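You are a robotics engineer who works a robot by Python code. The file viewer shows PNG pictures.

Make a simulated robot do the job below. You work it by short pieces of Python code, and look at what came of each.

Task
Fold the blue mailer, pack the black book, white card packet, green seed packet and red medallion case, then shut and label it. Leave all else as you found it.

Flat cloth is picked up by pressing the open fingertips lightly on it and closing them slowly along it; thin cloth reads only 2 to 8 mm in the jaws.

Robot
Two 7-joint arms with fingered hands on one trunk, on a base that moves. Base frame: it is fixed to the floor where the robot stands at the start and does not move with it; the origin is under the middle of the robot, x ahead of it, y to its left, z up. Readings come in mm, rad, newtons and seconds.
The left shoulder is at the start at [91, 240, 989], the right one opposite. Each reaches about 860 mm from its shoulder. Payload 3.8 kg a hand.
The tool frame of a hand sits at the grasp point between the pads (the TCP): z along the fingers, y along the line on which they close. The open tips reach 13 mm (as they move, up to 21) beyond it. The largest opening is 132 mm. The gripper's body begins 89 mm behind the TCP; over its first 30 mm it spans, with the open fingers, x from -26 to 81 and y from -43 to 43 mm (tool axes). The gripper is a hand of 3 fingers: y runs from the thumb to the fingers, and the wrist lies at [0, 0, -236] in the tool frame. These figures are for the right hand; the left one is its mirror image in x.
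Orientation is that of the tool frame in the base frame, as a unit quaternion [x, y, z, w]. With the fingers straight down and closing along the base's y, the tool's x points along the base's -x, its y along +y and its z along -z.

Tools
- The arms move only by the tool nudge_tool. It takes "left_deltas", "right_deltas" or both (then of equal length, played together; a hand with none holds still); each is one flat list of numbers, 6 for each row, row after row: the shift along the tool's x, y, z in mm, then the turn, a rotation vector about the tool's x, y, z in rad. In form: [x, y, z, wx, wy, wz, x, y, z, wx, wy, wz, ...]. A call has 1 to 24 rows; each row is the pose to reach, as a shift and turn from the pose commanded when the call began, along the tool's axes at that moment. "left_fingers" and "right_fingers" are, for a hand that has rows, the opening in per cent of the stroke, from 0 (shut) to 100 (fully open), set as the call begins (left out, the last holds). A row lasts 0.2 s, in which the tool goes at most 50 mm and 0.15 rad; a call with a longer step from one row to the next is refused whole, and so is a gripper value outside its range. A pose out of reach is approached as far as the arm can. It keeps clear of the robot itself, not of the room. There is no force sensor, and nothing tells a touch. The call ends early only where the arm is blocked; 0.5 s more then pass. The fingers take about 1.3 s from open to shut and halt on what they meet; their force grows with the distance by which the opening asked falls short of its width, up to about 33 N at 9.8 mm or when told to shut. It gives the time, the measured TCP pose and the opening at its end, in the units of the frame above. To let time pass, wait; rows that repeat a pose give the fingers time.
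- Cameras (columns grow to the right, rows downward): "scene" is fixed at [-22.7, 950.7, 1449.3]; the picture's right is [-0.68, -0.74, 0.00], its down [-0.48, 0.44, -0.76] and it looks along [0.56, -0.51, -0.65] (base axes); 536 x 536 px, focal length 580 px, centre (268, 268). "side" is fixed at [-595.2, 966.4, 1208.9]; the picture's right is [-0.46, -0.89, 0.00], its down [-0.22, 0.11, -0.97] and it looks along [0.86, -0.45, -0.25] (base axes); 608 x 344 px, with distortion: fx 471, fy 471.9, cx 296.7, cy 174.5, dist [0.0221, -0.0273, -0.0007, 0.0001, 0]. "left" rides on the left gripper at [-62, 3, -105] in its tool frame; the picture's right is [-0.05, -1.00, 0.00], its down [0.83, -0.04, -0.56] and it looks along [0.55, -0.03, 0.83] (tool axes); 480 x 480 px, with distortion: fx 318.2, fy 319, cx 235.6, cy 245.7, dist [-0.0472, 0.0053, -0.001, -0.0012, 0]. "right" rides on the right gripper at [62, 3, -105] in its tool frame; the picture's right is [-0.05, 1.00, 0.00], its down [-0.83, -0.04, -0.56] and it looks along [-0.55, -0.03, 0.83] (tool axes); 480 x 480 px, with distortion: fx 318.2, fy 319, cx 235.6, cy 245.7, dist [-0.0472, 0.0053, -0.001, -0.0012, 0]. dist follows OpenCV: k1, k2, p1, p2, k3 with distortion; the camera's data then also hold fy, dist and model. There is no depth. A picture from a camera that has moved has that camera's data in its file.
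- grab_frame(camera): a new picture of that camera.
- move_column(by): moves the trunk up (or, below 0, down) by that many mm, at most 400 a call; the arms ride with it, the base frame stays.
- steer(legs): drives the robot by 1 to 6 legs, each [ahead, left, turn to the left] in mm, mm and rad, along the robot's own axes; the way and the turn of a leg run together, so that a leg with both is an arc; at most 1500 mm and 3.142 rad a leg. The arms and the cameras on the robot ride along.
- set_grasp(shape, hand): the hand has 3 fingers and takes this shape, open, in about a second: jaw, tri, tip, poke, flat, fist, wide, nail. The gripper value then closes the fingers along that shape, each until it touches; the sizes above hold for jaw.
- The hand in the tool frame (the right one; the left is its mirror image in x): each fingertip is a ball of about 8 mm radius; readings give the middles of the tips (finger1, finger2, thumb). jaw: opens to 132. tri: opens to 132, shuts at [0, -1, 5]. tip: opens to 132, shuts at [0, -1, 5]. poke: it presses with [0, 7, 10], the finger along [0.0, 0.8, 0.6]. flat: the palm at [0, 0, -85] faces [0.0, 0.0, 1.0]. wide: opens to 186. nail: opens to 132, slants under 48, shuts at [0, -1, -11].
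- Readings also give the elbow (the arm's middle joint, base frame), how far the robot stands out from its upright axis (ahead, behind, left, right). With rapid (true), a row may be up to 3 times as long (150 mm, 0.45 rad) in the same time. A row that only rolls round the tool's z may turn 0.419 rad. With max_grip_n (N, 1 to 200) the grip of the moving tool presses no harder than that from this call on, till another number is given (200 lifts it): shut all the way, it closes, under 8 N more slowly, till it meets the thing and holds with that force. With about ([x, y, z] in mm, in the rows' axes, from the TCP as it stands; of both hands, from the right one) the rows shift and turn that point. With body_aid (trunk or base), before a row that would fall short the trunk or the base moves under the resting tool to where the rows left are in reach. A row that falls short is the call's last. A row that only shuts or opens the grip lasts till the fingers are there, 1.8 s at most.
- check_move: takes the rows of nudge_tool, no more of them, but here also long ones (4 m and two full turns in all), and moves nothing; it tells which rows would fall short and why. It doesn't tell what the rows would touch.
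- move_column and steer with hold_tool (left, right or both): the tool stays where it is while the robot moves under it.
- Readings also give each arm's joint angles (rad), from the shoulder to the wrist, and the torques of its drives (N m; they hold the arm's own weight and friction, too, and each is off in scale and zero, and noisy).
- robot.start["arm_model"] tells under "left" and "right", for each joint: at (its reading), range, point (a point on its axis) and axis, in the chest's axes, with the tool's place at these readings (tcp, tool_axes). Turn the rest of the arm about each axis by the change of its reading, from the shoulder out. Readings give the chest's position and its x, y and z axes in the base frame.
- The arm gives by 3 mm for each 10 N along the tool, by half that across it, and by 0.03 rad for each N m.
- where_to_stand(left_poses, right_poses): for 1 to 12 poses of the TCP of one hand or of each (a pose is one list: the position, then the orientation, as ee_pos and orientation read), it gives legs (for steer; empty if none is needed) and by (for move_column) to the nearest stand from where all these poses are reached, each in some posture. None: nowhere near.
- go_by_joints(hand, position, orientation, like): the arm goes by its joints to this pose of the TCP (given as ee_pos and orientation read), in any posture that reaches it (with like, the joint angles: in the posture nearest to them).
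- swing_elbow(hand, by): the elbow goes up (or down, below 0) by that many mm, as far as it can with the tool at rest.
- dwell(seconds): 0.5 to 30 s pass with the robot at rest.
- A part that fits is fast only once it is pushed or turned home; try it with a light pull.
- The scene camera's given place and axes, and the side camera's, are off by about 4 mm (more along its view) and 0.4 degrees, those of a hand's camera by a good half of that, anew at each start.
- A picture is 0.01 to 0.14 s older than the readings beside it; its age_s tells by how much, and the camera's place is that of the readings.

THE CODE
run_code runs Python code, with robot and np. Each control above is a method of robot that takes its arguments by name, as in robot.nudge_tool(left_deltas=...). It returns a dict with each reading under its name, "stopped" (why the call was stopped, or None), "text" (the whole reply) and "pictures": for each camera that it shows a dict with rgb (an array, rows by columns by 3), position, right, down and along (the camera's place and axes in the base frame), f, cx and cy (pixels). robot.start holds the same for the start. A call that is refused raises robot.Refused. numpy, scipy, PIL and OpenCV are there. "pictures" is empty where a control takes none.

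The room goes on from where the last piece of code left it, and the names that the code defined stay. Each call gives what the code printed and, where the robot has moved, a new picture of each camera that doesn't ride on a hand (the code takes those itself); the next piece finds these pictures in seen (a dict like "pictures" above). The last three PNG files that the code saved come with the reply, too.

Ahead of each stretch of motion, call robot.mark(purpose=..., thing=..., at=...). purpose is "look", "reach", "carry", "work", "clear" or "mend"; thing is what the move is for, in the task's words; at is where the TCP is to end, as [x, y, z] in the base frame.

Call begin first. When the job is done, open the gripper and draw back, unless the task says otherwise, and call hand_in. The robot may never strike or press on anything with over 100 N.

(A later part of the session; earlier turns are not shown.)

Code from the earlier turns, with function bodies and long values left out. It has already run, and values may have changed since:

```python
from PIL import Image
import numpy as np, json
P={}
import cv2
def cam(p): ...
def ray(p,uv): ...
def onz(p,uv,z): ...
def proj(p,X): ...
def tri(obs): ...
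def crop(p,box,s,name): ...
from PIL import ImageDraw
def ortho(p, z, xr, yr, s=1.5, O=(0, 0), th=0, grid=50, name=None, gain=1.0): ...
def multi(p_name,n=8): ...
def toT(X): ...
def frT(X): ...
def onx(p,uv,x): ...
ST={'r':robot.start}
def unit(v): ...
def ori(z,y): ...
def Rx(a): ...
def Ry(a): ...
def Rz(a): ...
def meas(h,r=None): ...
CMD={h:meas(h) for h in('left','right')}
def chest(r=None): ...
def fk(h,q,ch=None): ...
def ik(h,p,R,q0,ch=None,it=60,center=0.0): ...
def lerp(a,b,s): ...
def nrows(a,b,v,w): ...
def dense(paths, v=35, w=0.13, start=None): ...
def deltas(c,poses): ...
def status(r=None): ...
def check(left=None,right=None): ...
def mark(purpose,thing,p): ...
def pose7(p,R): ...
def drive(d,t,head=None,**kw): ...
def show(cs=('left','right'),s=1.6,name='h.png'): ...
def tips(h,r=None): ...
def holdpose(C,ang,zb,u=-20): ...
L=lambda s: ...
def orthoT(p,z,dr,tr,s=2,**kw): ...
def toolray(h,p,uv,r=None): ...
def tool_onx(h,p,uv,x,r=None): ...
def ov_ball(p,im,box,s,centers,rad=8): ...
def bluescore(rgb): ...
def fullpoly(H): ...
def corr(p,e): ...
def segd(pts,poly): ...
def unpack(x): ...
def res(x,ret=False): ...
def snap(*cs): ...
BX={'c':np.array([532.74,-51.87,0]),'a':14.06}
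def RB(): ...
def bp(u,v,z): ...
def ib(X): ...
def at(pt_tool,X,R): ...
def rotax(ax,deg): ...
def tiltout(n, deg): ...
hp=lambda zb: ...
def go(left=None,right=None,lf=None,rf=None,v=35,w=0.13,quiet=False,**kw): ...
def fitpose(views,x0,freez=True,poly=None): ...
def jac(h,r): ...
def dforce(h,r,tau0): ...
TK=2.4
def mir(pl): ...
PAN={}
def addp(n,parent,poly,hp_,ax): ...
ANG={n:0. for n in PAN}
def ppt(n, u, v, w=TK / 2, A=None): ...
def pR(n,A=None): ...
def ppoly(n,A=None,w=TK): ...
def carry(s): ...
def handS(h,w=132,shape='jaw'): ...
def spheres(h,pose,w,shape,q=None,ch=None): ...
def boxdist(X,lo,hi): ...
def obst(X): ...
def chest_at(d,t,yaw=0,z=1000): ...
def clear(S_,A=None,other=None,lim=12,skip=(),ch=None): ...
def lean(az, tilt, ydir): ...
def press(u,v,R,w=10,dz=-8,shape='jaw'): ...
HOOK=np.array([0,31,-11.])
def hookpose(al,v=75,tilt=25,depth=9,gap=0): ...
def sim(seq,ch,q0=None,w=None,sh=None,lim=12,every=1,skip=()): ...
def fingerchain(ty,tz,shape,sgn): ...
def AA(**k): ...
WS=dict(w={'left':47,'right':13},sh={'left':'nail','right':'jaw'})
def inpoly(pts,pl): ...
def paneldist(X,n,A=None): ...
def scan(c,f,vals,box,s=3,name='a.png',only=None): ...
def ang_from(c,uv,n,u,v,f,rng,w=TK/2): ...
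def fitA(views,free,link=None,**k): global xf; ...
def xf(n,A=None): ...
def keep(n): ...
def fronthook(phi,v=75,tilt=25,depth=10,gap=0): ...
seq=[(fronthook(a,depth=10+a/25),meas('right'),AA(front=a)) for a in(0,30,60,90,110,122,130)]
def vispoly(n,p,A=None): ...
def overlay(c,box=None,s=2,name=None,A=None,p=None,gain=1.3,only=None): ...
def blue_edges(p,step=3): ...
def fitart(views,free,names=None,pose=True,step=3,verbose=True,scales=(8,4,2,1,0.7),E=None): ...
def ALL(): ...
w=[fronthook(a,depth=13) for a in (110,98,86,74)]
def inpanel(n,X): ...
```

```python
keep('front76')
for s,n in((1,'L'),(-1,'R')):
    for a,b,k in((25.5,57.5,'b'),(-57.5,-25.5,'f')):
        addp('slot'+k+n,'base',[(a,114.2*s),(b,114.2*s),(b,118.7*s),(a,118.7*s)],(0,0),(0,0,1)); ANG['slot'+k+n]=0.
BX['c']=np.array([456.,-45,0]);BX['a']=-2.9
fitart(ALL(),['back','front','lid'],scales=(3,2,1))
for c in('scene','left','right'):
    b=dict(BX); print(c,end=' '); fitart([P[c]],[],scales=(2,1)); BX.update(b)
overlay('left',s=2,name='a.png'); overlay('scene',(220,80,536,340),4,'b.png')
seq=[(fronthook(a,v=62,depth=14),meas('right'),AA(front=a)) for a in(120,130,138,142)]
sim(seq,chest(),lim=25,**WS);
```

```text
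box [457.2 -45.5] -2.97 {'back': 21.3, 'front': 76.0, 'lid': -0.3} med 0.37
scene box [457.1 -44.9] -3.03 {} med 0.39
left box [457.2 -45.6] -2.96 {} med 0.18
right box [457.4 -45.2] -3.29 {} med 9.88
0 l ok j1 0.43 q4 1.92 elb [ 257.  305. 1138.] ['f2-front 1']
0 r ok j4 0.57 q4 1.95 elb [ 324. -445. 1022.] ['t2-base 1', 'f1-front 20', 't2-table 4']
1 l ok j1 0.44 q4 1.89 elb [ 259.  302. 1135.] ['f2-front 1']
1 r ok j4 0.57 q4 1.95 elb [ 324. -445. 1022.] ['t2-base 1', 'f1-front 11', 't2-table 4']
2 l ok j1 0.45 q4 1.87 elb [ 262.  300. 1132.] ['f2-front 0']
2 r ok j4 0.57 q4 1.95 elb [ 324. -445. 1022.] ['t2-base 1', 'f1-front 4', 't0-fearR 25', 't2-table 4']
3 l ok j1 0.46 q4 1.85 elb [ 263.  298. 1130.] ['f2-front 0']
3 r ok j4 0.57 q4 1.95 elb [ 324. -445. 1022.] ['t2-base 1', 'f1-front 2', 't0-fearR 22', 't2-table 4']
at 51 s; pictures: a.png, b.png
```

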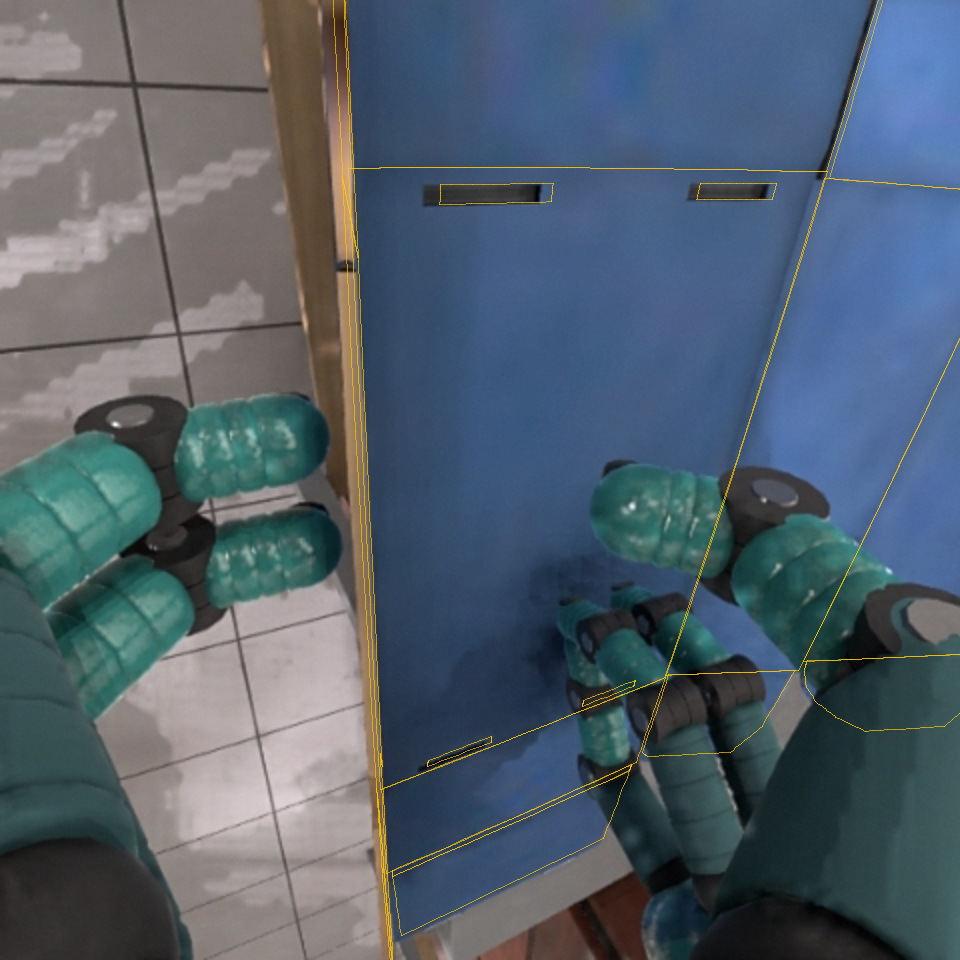

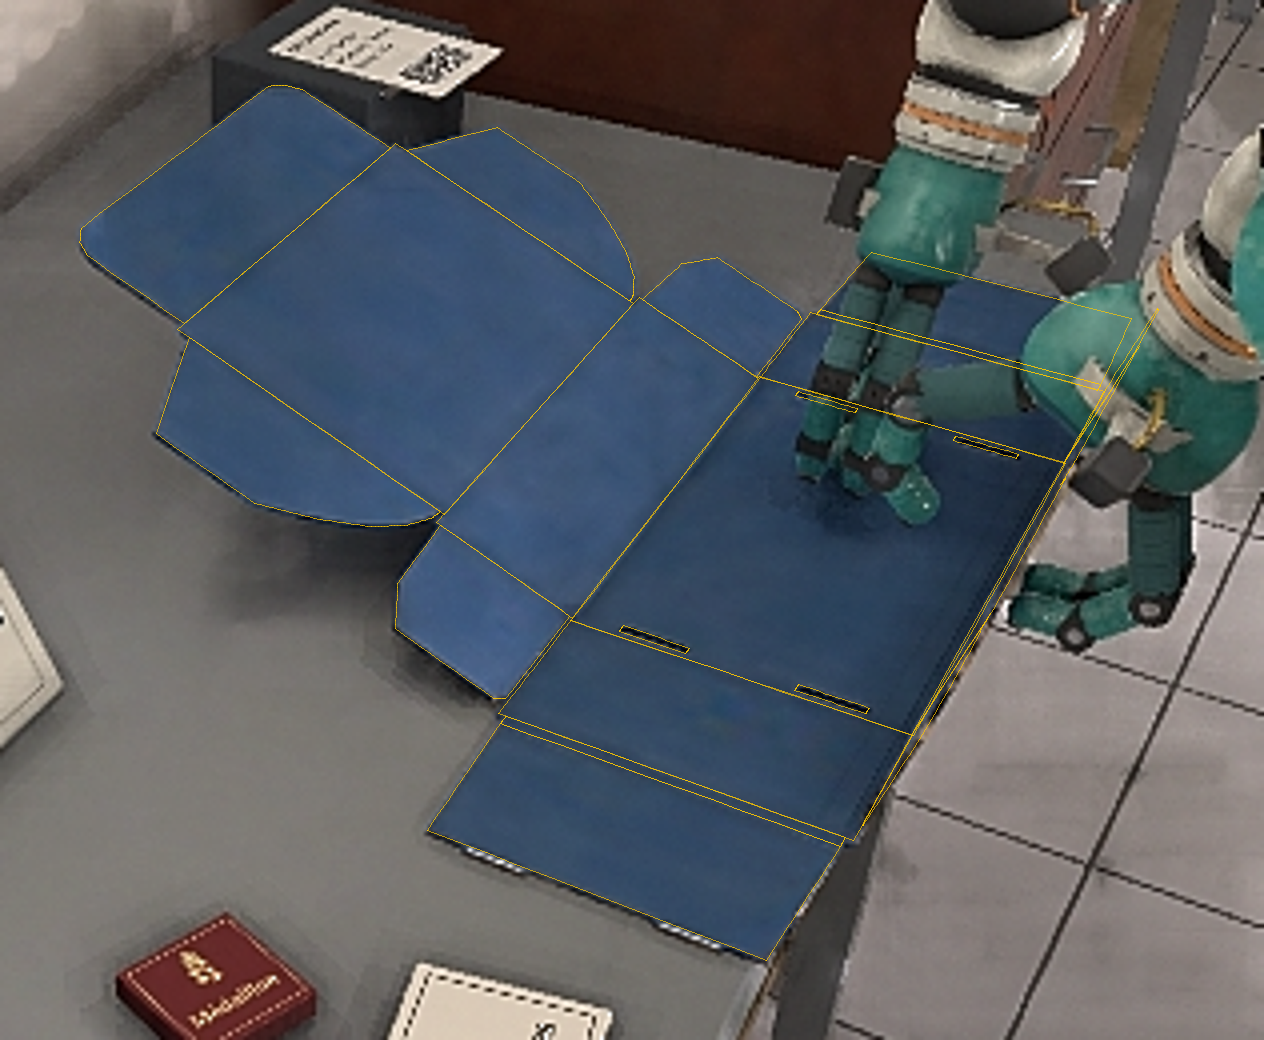

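```python
TH_=np.array([0,-15,4.5])
Xt=CMD['right'][0]+CMD['right'][1]@TH_
Rp2=lean(-72,20,[0,1,0]); pb2=at(TH_,Xt+[2,0,-3],Rp2)
BX['c']=np.array([456.,-45.2,0])
ph=(80,92,104,116,126,133,138)
w=[fronthook(a,v=max(62,80-6*i),depth=14) for i,a in enumerate(ph)]
R_=[lerp(CMD['right'],pb2,min(1,(i+1)/3)) for i in range(len(ph))]
sim([(w[-1],pb2,AA(front=138))],chest(),lim=25,**WS)
mark('work','blue mailer front wall',w[-1][0])
go(left=w,right=R_,v=26)
snap(); ANG['front']=137; fitart(ALL(),['back','front'],scales=(4,2,1)); keep('front138')
overlay('left',s=2,name='a.png')
w=[fronthook(a,v=vv,depth=14) for a,vv in ((124,62),(108,62),(94,64),(82,70))]
go(left=w,v=28)
snap(); ANG['front']=88; fitart(ALL(),['back','front'],scales=(6,4,2,1)); print(inpanel('front',tips('left')))
overlay('left',s=2,name='b.png'); overlay('scene',(340,130,536,330),5,'c.png')
```

```text
0 l ok j1 0.45 q4 1.87 elb [ 261.  300. 1132.] ['f2-front 0']
0 r ok j6 0.65 q4 1.78 elb [ 336. -428. 1013.] ['t2-base -8', 'f1-front 13', 't0-slotbR 25', 't2-table -8']
left pos [447.   15.3 855.2] err [-4.7 -1.8  2. ] rot [0.  0.4 0. ] w 48.5 q [2.5, 0.8, -1.63, 1.87, -1.65, 1.25, 1.43] elbow [ 260.  301. 1130.]
right pos [465.2 -88.9 821.1] err [ 2.3  1.1 12.6] rot [ 0.1 -0.9 -0.1] w 14.3 q [1.92, 1.24, -1.12, 1.78, 1.86, -1.38, -0.36] elbow [ 335. -427. 1016.]
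t 52.9 stopped None chest [-27. -36. 993.]
box [456.4 -43.9] -3.19 {'back': 21.4, 'front': 138.9} med 0.63
left pos [392.8  31.  865.3] err [-2.   1.3  0.6] rot [-0.  -0.1 -0.3] w 47.0 q [2.54, 0.89, -1.6, 2.1, -1.65, 1.29, 1.56] elbow [ 248.  324. 1142.]
right pos [465.2 -89.4 821.5] err [ 2.3  0.5 13. ] rot [-0.1 -0.9 -0.2] w 12.6 q [1.92, 1.25, -1.12, 1.78, 1.86, -1.38, -0.36] elbow [ 337. -427. 1014.]
t 54.1 stopped None chest [-26. -36. 993.]
box [456.4 -44.7] -2.97 {'back': 21.4, 'front': 92.2} med 0.47
[[-140.2   84.8  -21.6]
 [-140.7   60.2  -21.2]
 [-170.5   72.9   34.5]]
at 54 s; pictures: scene, side, a.png, b.png, c.png
```

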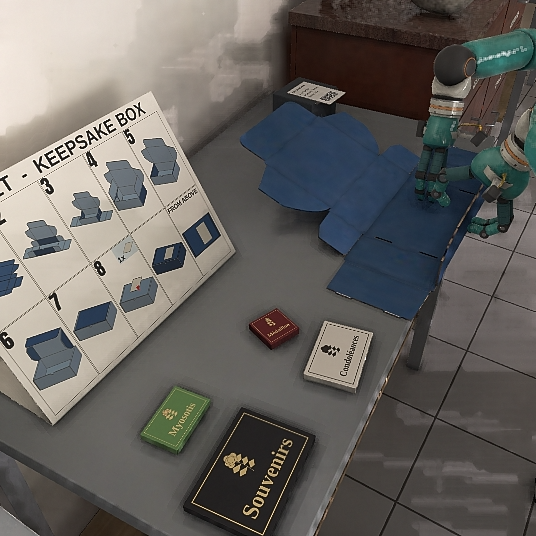

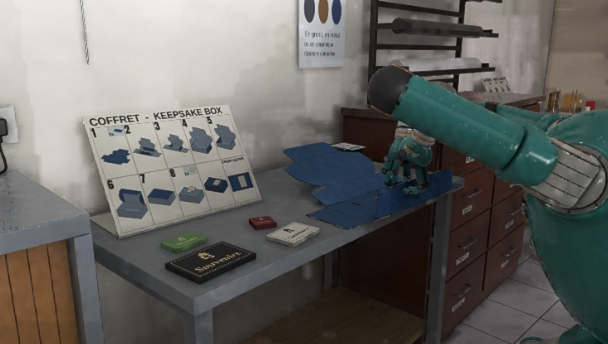

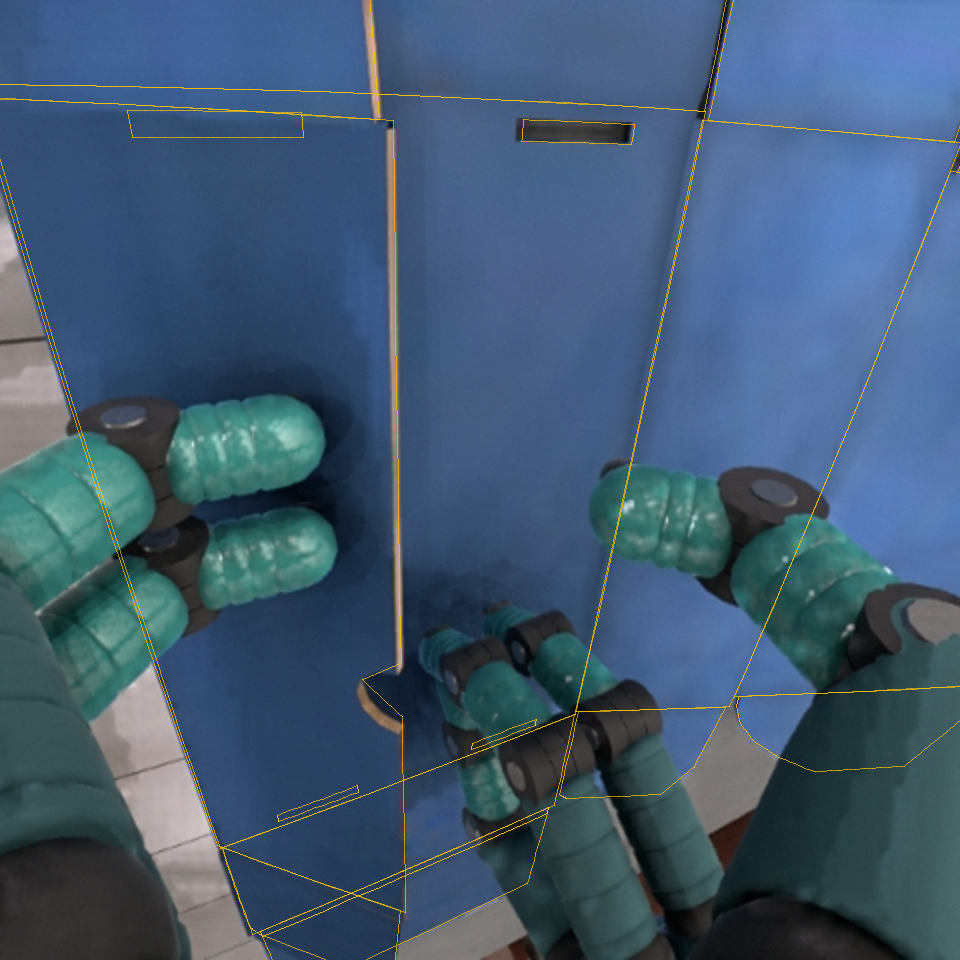

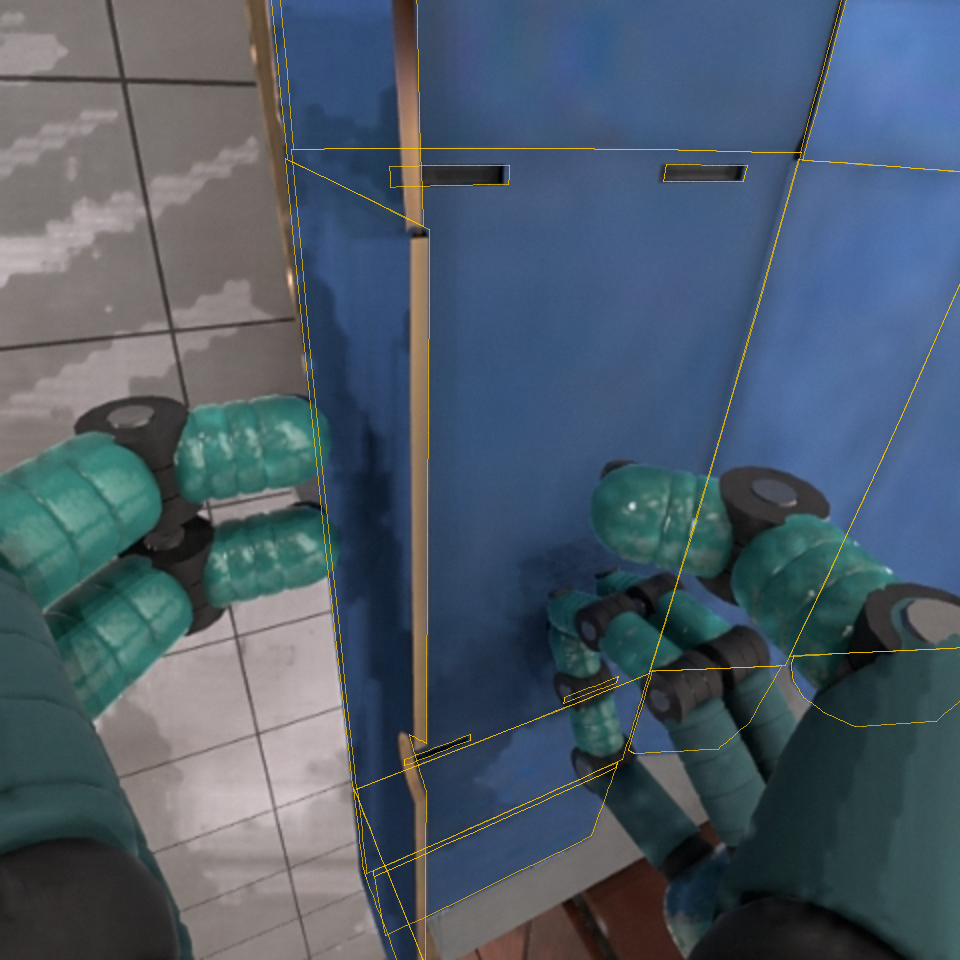

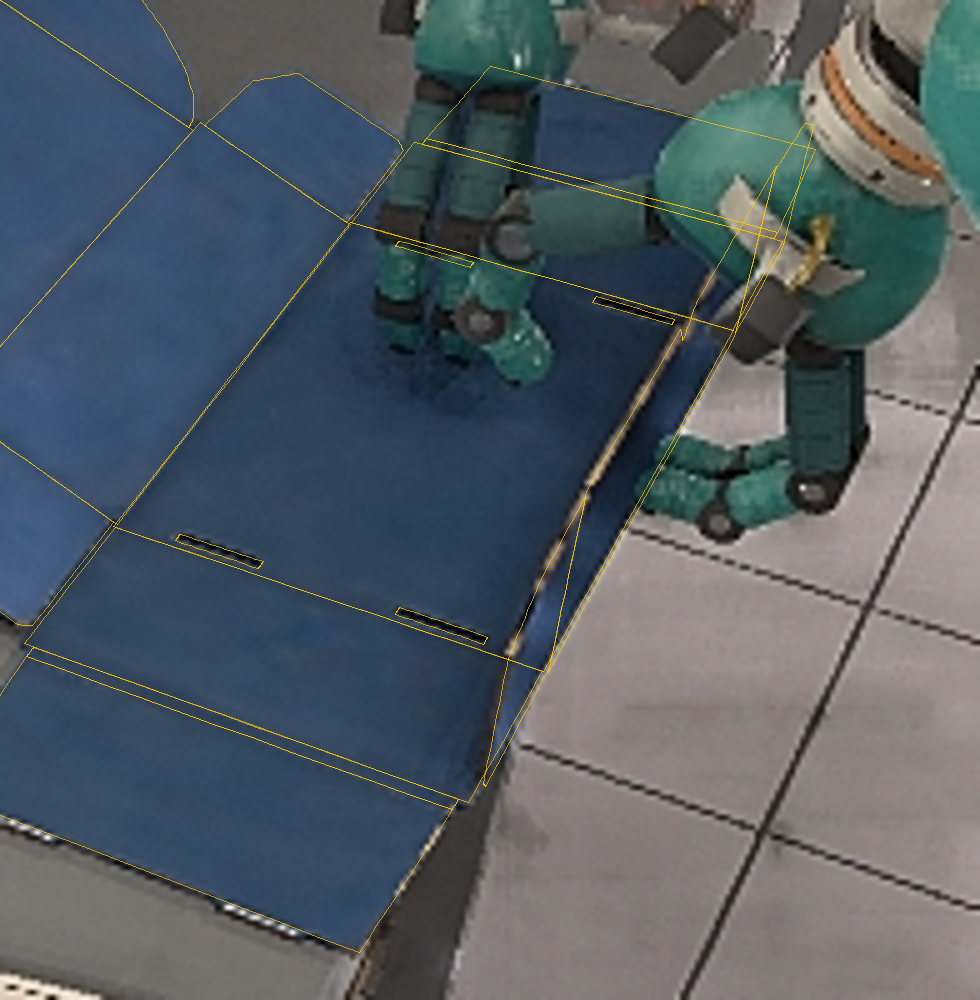

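```python
ANG['front']=90.5; BX['c']=np.array([456.,-44.8,0]); keep('front90')
FT={'nail':np.array([[12,31,-11.],[-12,31,-11.]])}
def pushpose(n,A,u,v,R,T_=None,gap=0,inner=False):
    T_=FT['nail'] if T_ is None else T_; nrm=pR(n,A)[:,2]*(-1 if inner else 1); k=((T_@R.T)@nrm).argmax()
    return at(T_[k],ppt(n,u,v,(TK+8.3+gap) if inner else (-8.3-gap),A),R)
def azv(a): return Rz(a)@np.array([1.,0,0])
def fearL(e,gap=0):
    az=180-0.72*e; R=lean(az,25,azv(az)); return pushpose('fearL',AA(fearL=e),-134,172,R,gap=gap) if e>5 else at(HOOK,ppt('fearL',-134,172,-8.3-gap,AA(fearL=e)),R)
def fearL(e,gap=0):
    az=180-0.72*e; R=lean(az,25,azv(az)); A=AA(fearL=e); nrm=pR('fearL',A)[:,2]; lead=((FT['nail']-HOOK)@R.T@nrm).max()
    return at(HOOK,ppt('fearL',-134,172+min(e,100)/25,-8.3-gap-lead,A),R)
seq=[(fearL(e),meas('right'),AA(fearL=e)) for e in(0,30,60,90,110,125,135)]
sim(seq,chest(),lim=25,**WS);
```

```text
0 l ok j4 0.34 q4 2.17 elb [ 196.  406. 1130.] ['f2-fearL 1']
0 r ok j6 0.63 q4 1.78 elb [ 336. -427. 1016.] ['t2-base 2', 't2-table 4']
1 l ok j4 0.45 q4 2.06 elb [ 194.  414. 1121.] ['f2-fearL 1']
1 r ok j6 0.63 q4 1.78 elb [ 336. -427. 1016.] ['t2-base 2', 't2-table 4']
2 l ok j1 0.55 q4 1.92 elb [ 207.  406. 1112.] ['f2-fearL 1']
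2 r ok j6 0.63 q4 1.78 elb [ 336. -427. 1016.] ['t2-base 2', 't2-table 4']
3 l ok j1 0.60 q4 1.76 elb [ 228.  386. 1101.] ['f2-fearL 1']
3 r ok j6 0.63 q4 1.78 elb [ 336. -427. 1016.] ['t2-base 2', 't2-table 4']
4 l ok j1 0.63 q4 1.67 elb [ 242.  370. 1092.] ['f2-fearL 1']
4 r ok j6 0.63 q4 1.78 elb [ 336. -427. 1016.] ['t2-base 2', 't2-table 4']
5 l ok j1 0.64 q4 1.62 elb [ 252.  357. 1087.] ['f2-fearL 1']
5 r ok j6 0.63 q4 1.78 elb [ 336. -427. 1016.] ['t2-base 2', 't2-table 4']
6 l ok j1 0.65 q4 1.59 elb [ 257.  349. 1084.] ['f2-fearL 1']
6 r ok j6 0.63 q4 1.78 elb [ 336. -427. 1016.] ['t2-base 2', 't2-table 4']
at 54 s; pictures: none, as the robot has not moved
```

```python
w=[fearL(0,gap=6)]+[fearL(e) for e in(6,20,35,50,65,80,95,108,120,128,135)]
mark('work','blue mailer left front ear',w[-1][0])
go(left=w,v=32,w=0.15)
snap(); ANG.update(fearL=128,front=86); fitart(ALL(),['back','front','fearL'],scales=(6,4,2,1)); keep('fearLmax')
overlay('left',s=2,name='a.png'); overlay('scene',(340,130,536,330),5,'c.png'); overlay('right',s=1.6,name='b.png')
```

```text
left pos [431.9  28.2 862.6] err [ 5.2 10.7  4.7] rot [ 1.2 -0.1  3.2] w 41.3 q [2.24, 0.93, -1.39, 1.59, -1.09, 1.28, -0.74] elbow [ 259.  356. 1065.]
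right pos [465.2 -94.2 821.6] err [ 2.3 -4.3 13.1] rot [-0.9 -0.7 -0.4] w 12.6 q [1.94, 1.25, -1.15, 1.78, 1.87, -1.38, -0.36] elbow [ 339. -426. 1024.]
t 59.2 stopped None chest [-28. -37. 993.]
box [446.8 -46.8] -4.42 {'back': 24.4, 'front': 98.9, 'fearL': 121.9} med 9.22
at 59 s; pictures: scene, side, a.png, c.png, b.png
```

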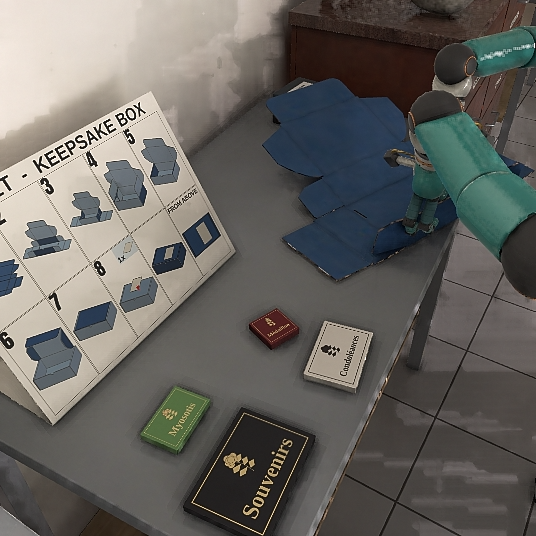

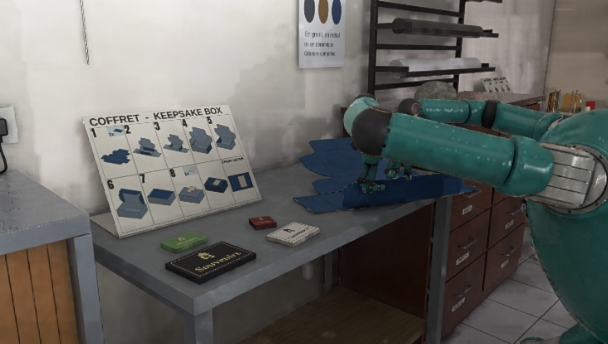

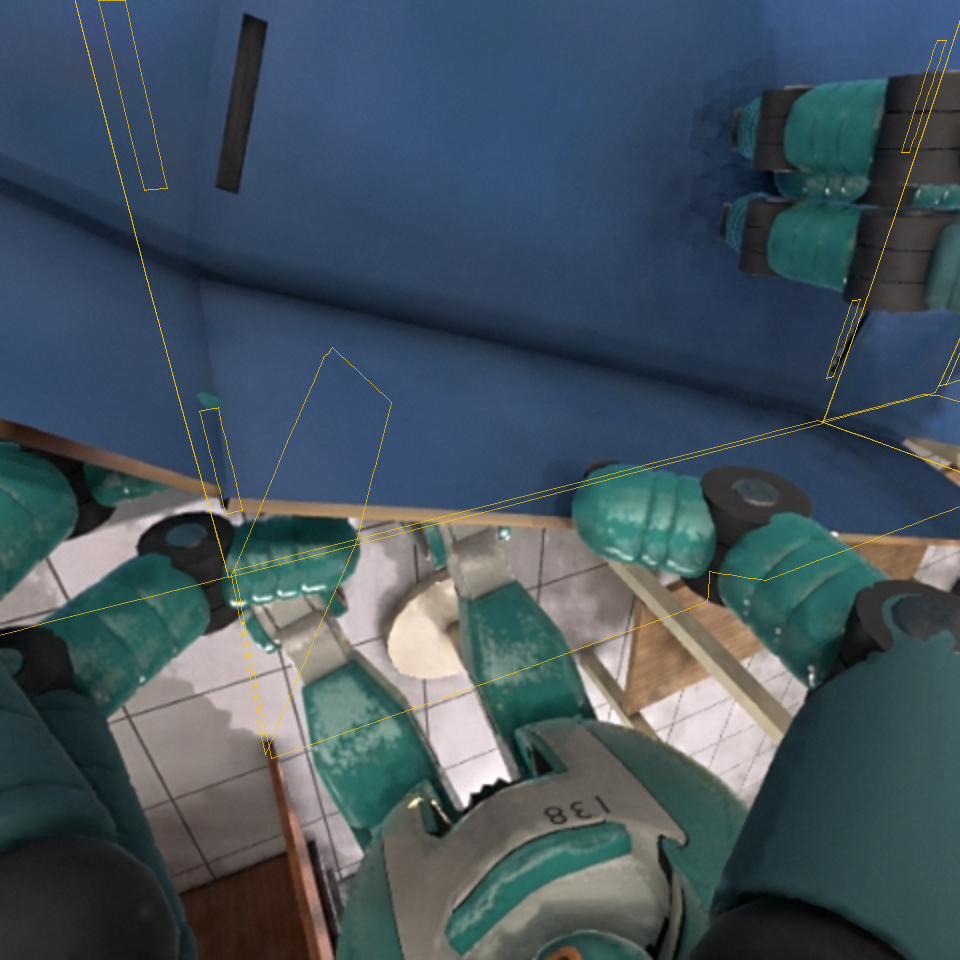

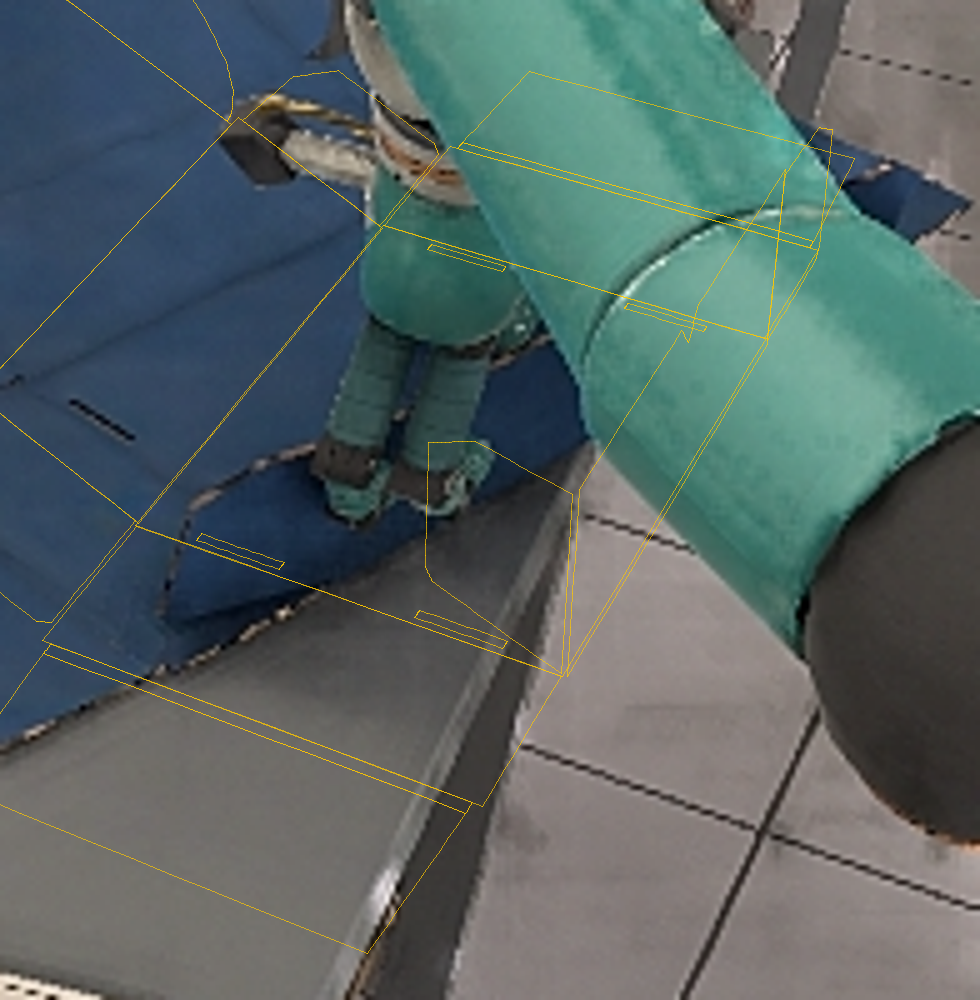

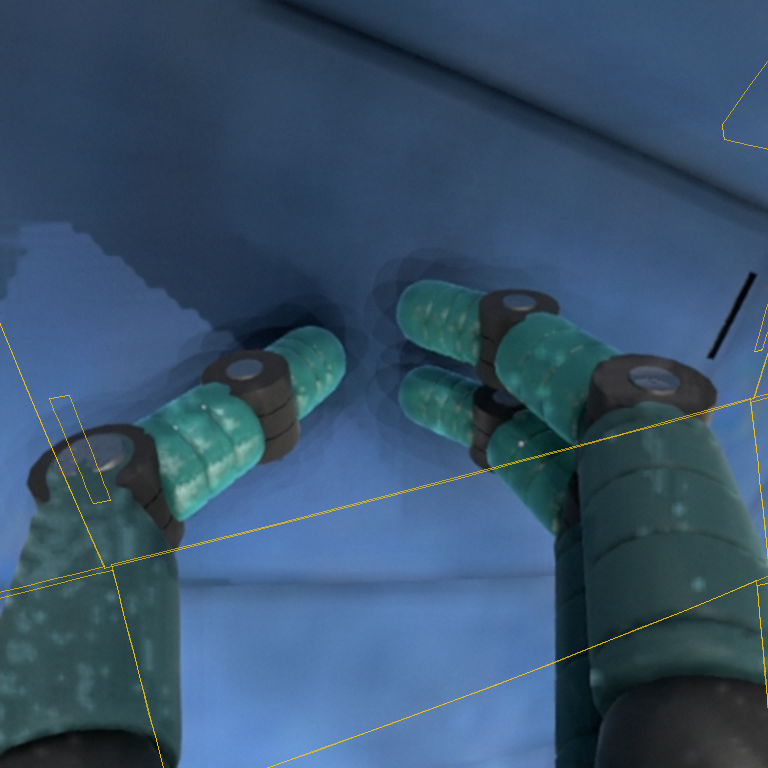

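```python
piv=np.array([466,-98,0]); c0=np.array([456.,-44.8,0])
best=None
for da in(-28,-34,-40):
    BX['c']=piv+Rz(da)@(c0-piv); BX['a']=-3+da; ANG.update(fearL=5,front=92,back=21.4)
    fitart([P['scene'],P['side']],['back','front','fearL'],scales=(8,4,2,1))
overlay('scene',(240,50,536,310),4,'c.png'); overlay('side',(270,90,500,240),6,'b.png'); overlay('left',s=2,name='a.png')
print(ST['r']['left_fingertips'],inpanel('front',tips('left')),ib(tips('right')).round(1))
```

```text
box [485.8 -78.3] -24.28 {'back': 21.8, 'front': 80.1, 'fearL': 14.5} med 0.48
box [485.7 -78.1] -24.31 {'back': 21.8, 'front': 125.6, 'fearL': -5.3} med 0.56
box [483.4 -73. ] -26.29 {'back': 22.2, 'front': 90.1, 'fearL': -1.0} med 1.82
[[-12.2, 46.5, -10.1], [11.7, 26.5, -11.8], [0.3, -28.8, -11.9]] [[-131.9  115.9  -13.8]
 [-141.5   91.3  -30.5]
 [-163.9   47.4   -2.9]] [[-23.1 -18.1  22.5]
 [ -1.7  -8.8  20. ]
 [ -2.2 -40.5  12.7]]
at 59 s; pictures: c.png, b.png, a.png
```

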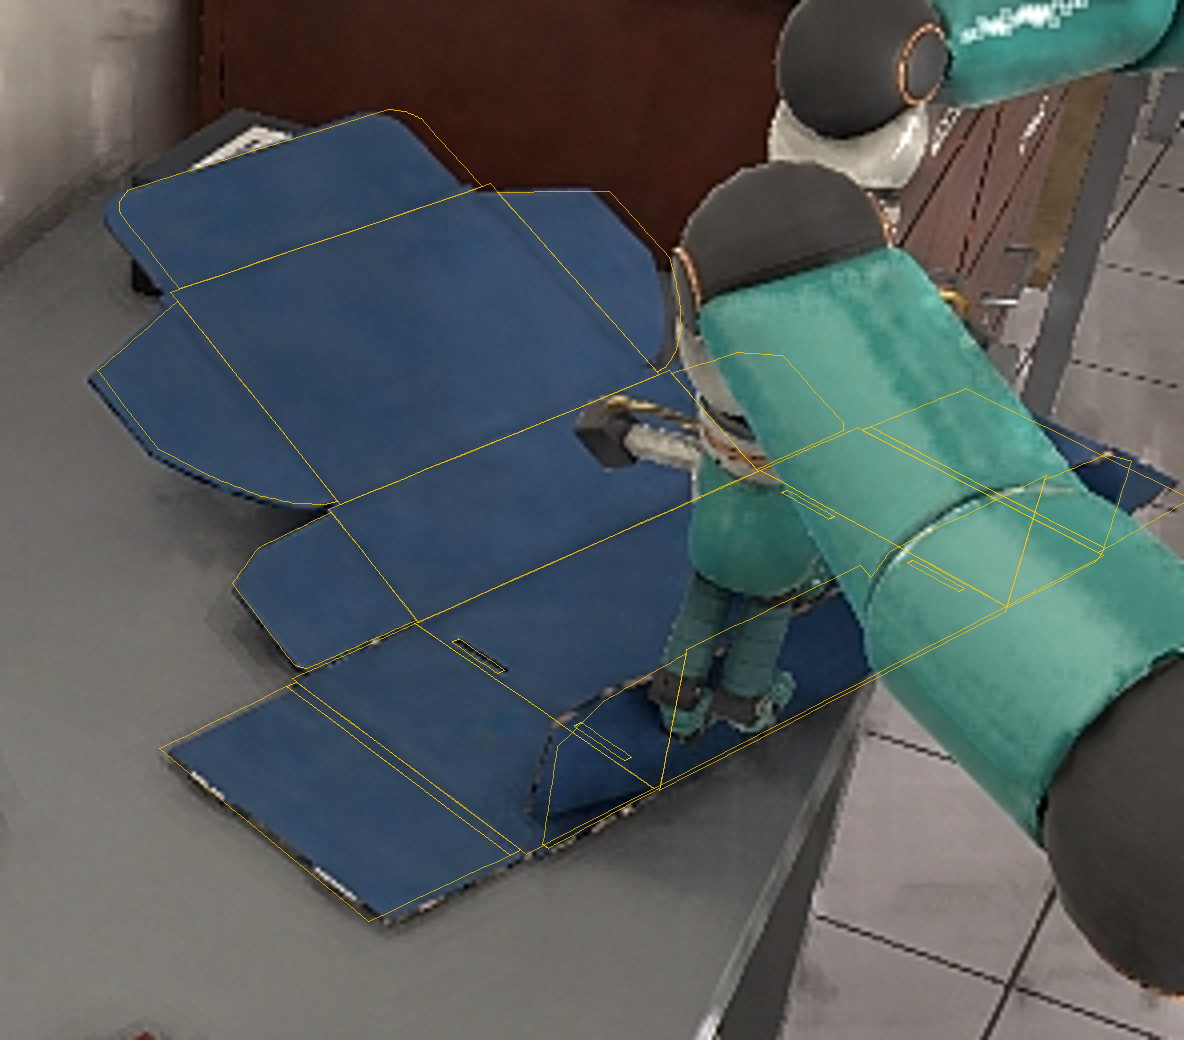

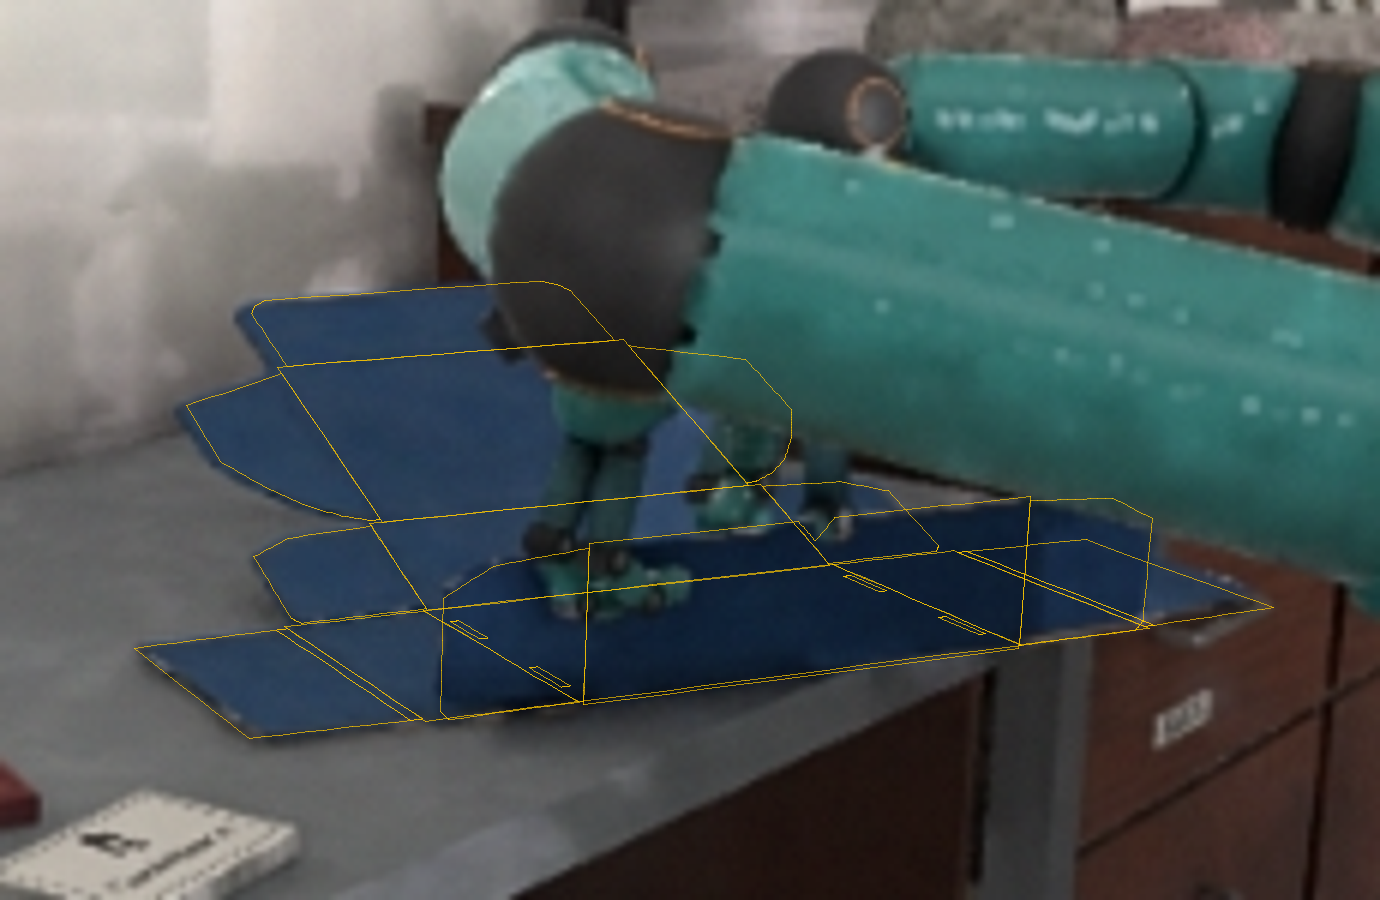

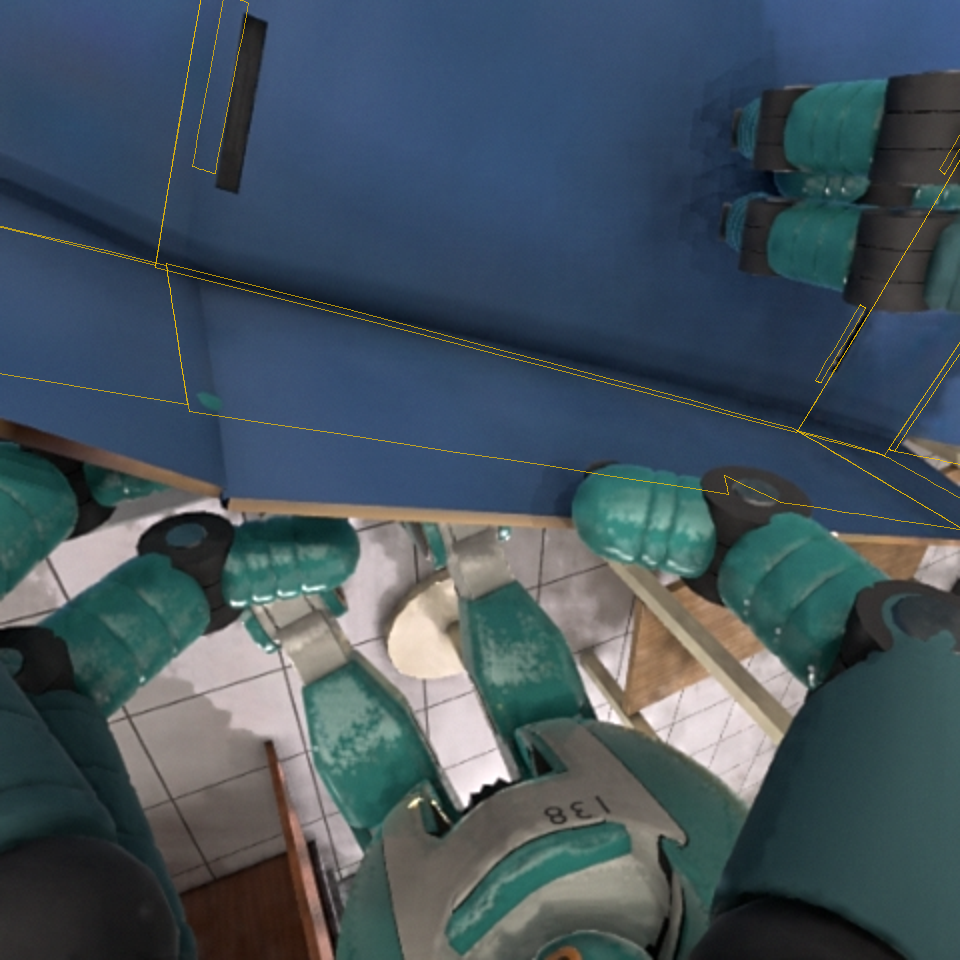

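```python
BX['c']=np.array([485.8,-78.3,0]);BX['a']=-24.3; ANG.update(front=80,fearL=14,back=21.8); keep('jam')
p,R=CMD['left']
W1=(p+azv(72)*22+azv(156)*3+[0,0,5],Rz(6)@R); W2=(p+azv(72)*32+azv(156)*10+[0,0,22],Rz(8)@R); W3=(p+azv(72)*34+azv(156)*8+[0,0,52],Rz(6)@R)
mark('mend','blue mailer',W3[0])
r=go(left=[W1,W2,W3],v=[9,14,25])
print(r['left_fingertips'])
snap(); ANG.update(front=88,fearL=5); fitart(ALL(),['back','front','fearL'],scales=(6,4,2,1))
overlay('scene',(240,50,536,310),4,'c.png'); overlay('left',s=2,name='a.png')
print(ib(tips('right')).round(1))
```

```text
left pos [428.2  52.  912.9] err [-1.7 -1.1  3. ] rot [-0.1 -0.1 -0.2] w 47.4 q [2.33, 1.02, -1.37, 1.6, -1.0, 1.34, -0.72] elbow [ 239.  373. 1089.]
right pos [464.9 -91.2 819.3] err [ 2.  -1.3 10.8] rot [ 0.1 -0.7 -0.1] w 13.7 q [1.94, 1.25, -1.14, 1.78, 1.87, -1.38, -0.36] elbow [ 337. -428. 1015.]
t 61.1 stopped None chest [-25. -37. 988.]
[[-12.0, 30.5, -11.1], [11.8, 30.6, -11.1], [0.0, -32.0, -12.2]]
box [487.1 -72.2] -25.64 {'back': 21.8, 'front': 78.3, 'fearL': 7.0} med 0.53
[[-27.9 -17.7  20.4]
 [ -6.4  -8.5  18. ]
 [ -8.  -36.7  13.7]]
at 61 s; pictures: scene, side, c.png, a.png
```

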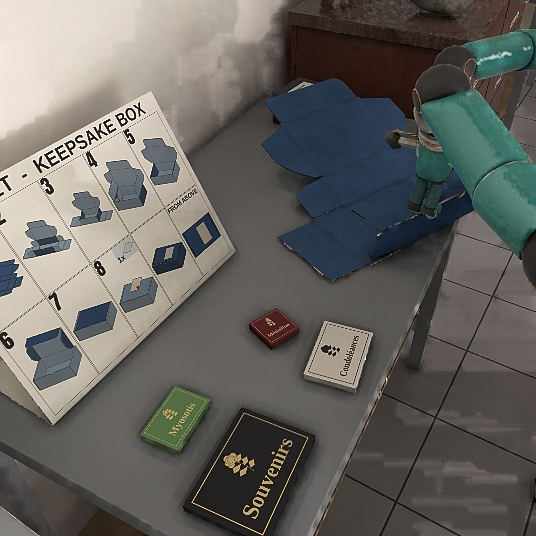

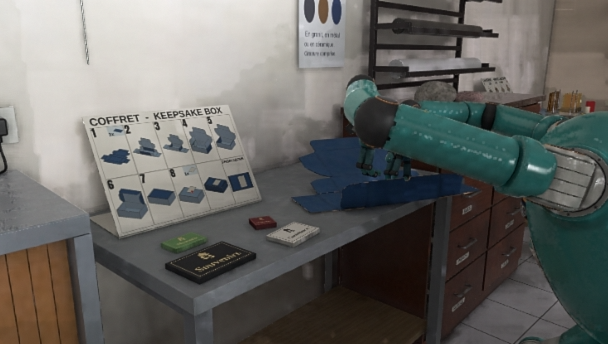

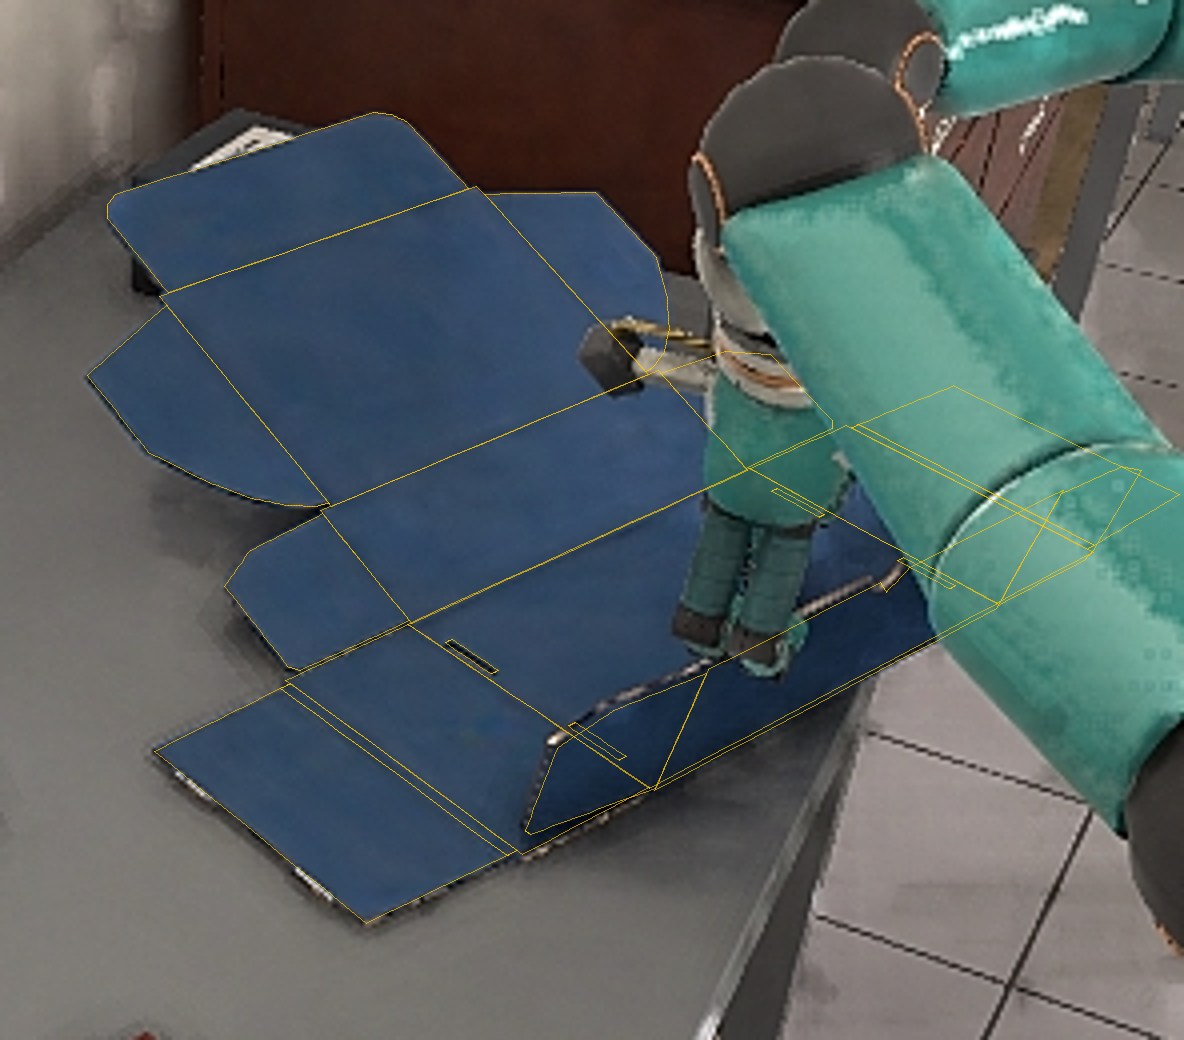

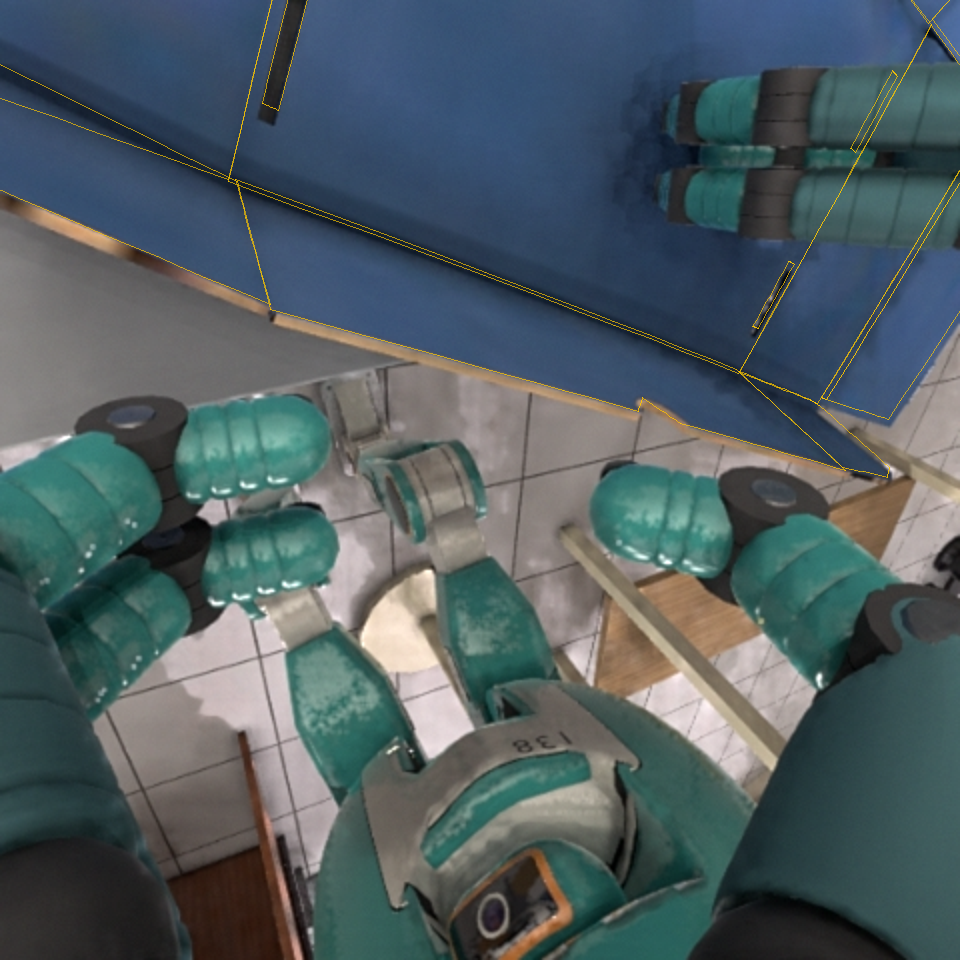

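```python
keep('free')
def tipsT(w,shape='nail'):
    tz=4.7 if shape!='nail' else np.interp(w,[48,132],[-11,4.7]); return np.array([[12,w/2+8.5,tz],[-12,w/2+8.5,tz],[0,-w/2-8.5,tz-.3]])
def spread(u,v,T_,dz,az=180,tilt=15,ydir=(0,1,0),z0=TK):
    R=lean(az,tilt,ydir)
    for it in range(3):
        Z=(T_@R.T); k=Z[:2,2].argmin(); d_=Z[k]-Z[2]; ax=np.cross(d_,[0,0,1.]); R=rotax(ax,-np.degrees(np.arcsin(d_[2]/np.linalg.norm(d_))))@R
    return at((T_[k]+T_[2])/2,bp(u,v,z0+8+dz),R)
T75=tipsT(99)
hl=spread(35,53,T75,0); print((T75@hl[1].T+hl[0]).round(1))
up=(hl[0]+RB()@[-10,5,95],hl[1]); mid=(hl[0]+[0,0,22],hl[1])
WS=dict(w={'left':99,'right':13},sh={'left':'nail','right':'jaw'})
sim([(CMD['left'],meas('right'),None),(lerp(CMD['left'],up,.5),meas('right'),None),(up,meas('right'),None),(lerp(up,mid,.5),meas('right'),None),(hl,meas('right'),None)],chest(),lim=25,**WS);
```

```text
[[561.5  15.3 810.4]
 [582.3   5.1 816.5]
 [521.6 -94.3 810.4]]
0 l ok j1 0.64 q4 1.60 elb [ 240.  375. 1088.] ['f2-front 21', 'f2-fearL 16']
0 r ok j6 0.64 q4 1.79 elb [ 336. -429. 1015.] ['t2-base -1', 't2-table 2']
1 l ok j1 0.56 q4 1.37 elb [ 274.  296. 1101.] ['t2-other 21']
1 r ok j6 0.64 q4 1.79 elb [ 336. -429. 1015.] ['t2-base -1', 't2-table 2', 'f0-other 21']
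2 l ok j1 0.50 q4 1.10 elb [ 289.  212. 1103.] ['t1-other -5']
2 r ok j6 0.64 q4 1.79 elb [ 336. -429. 1015.] ['t2-base -1', 't2-table 2', 'palm-other -5']
3 l ok j1 0.55 q4 1.12 elb [ 294.  211. 1086.] ['t0-other -8']
3 r ok j6 0.64 q4 1.79 elb [ 336. -429. 1015.] ['t2-base -1', 't2-table 2', 'f0-other -8']
4 l ok j1 0.62 q4 1.13 elb [ 301.  209. 1057.] ['t2-base -1', 'f2-back 22', 'f2-bearL 25', 'f2-sideL 6', 'f2-slotbL 0', 't2-table 2', 't0-other 1']
4 r ok j6 0.64 q4 1.79 elb [ 336. -429. 1015.] ['t2-base -1', 't2-table 2', 'f0-other 1']
at 61 s; pictures: none, as the robot has not moved
```

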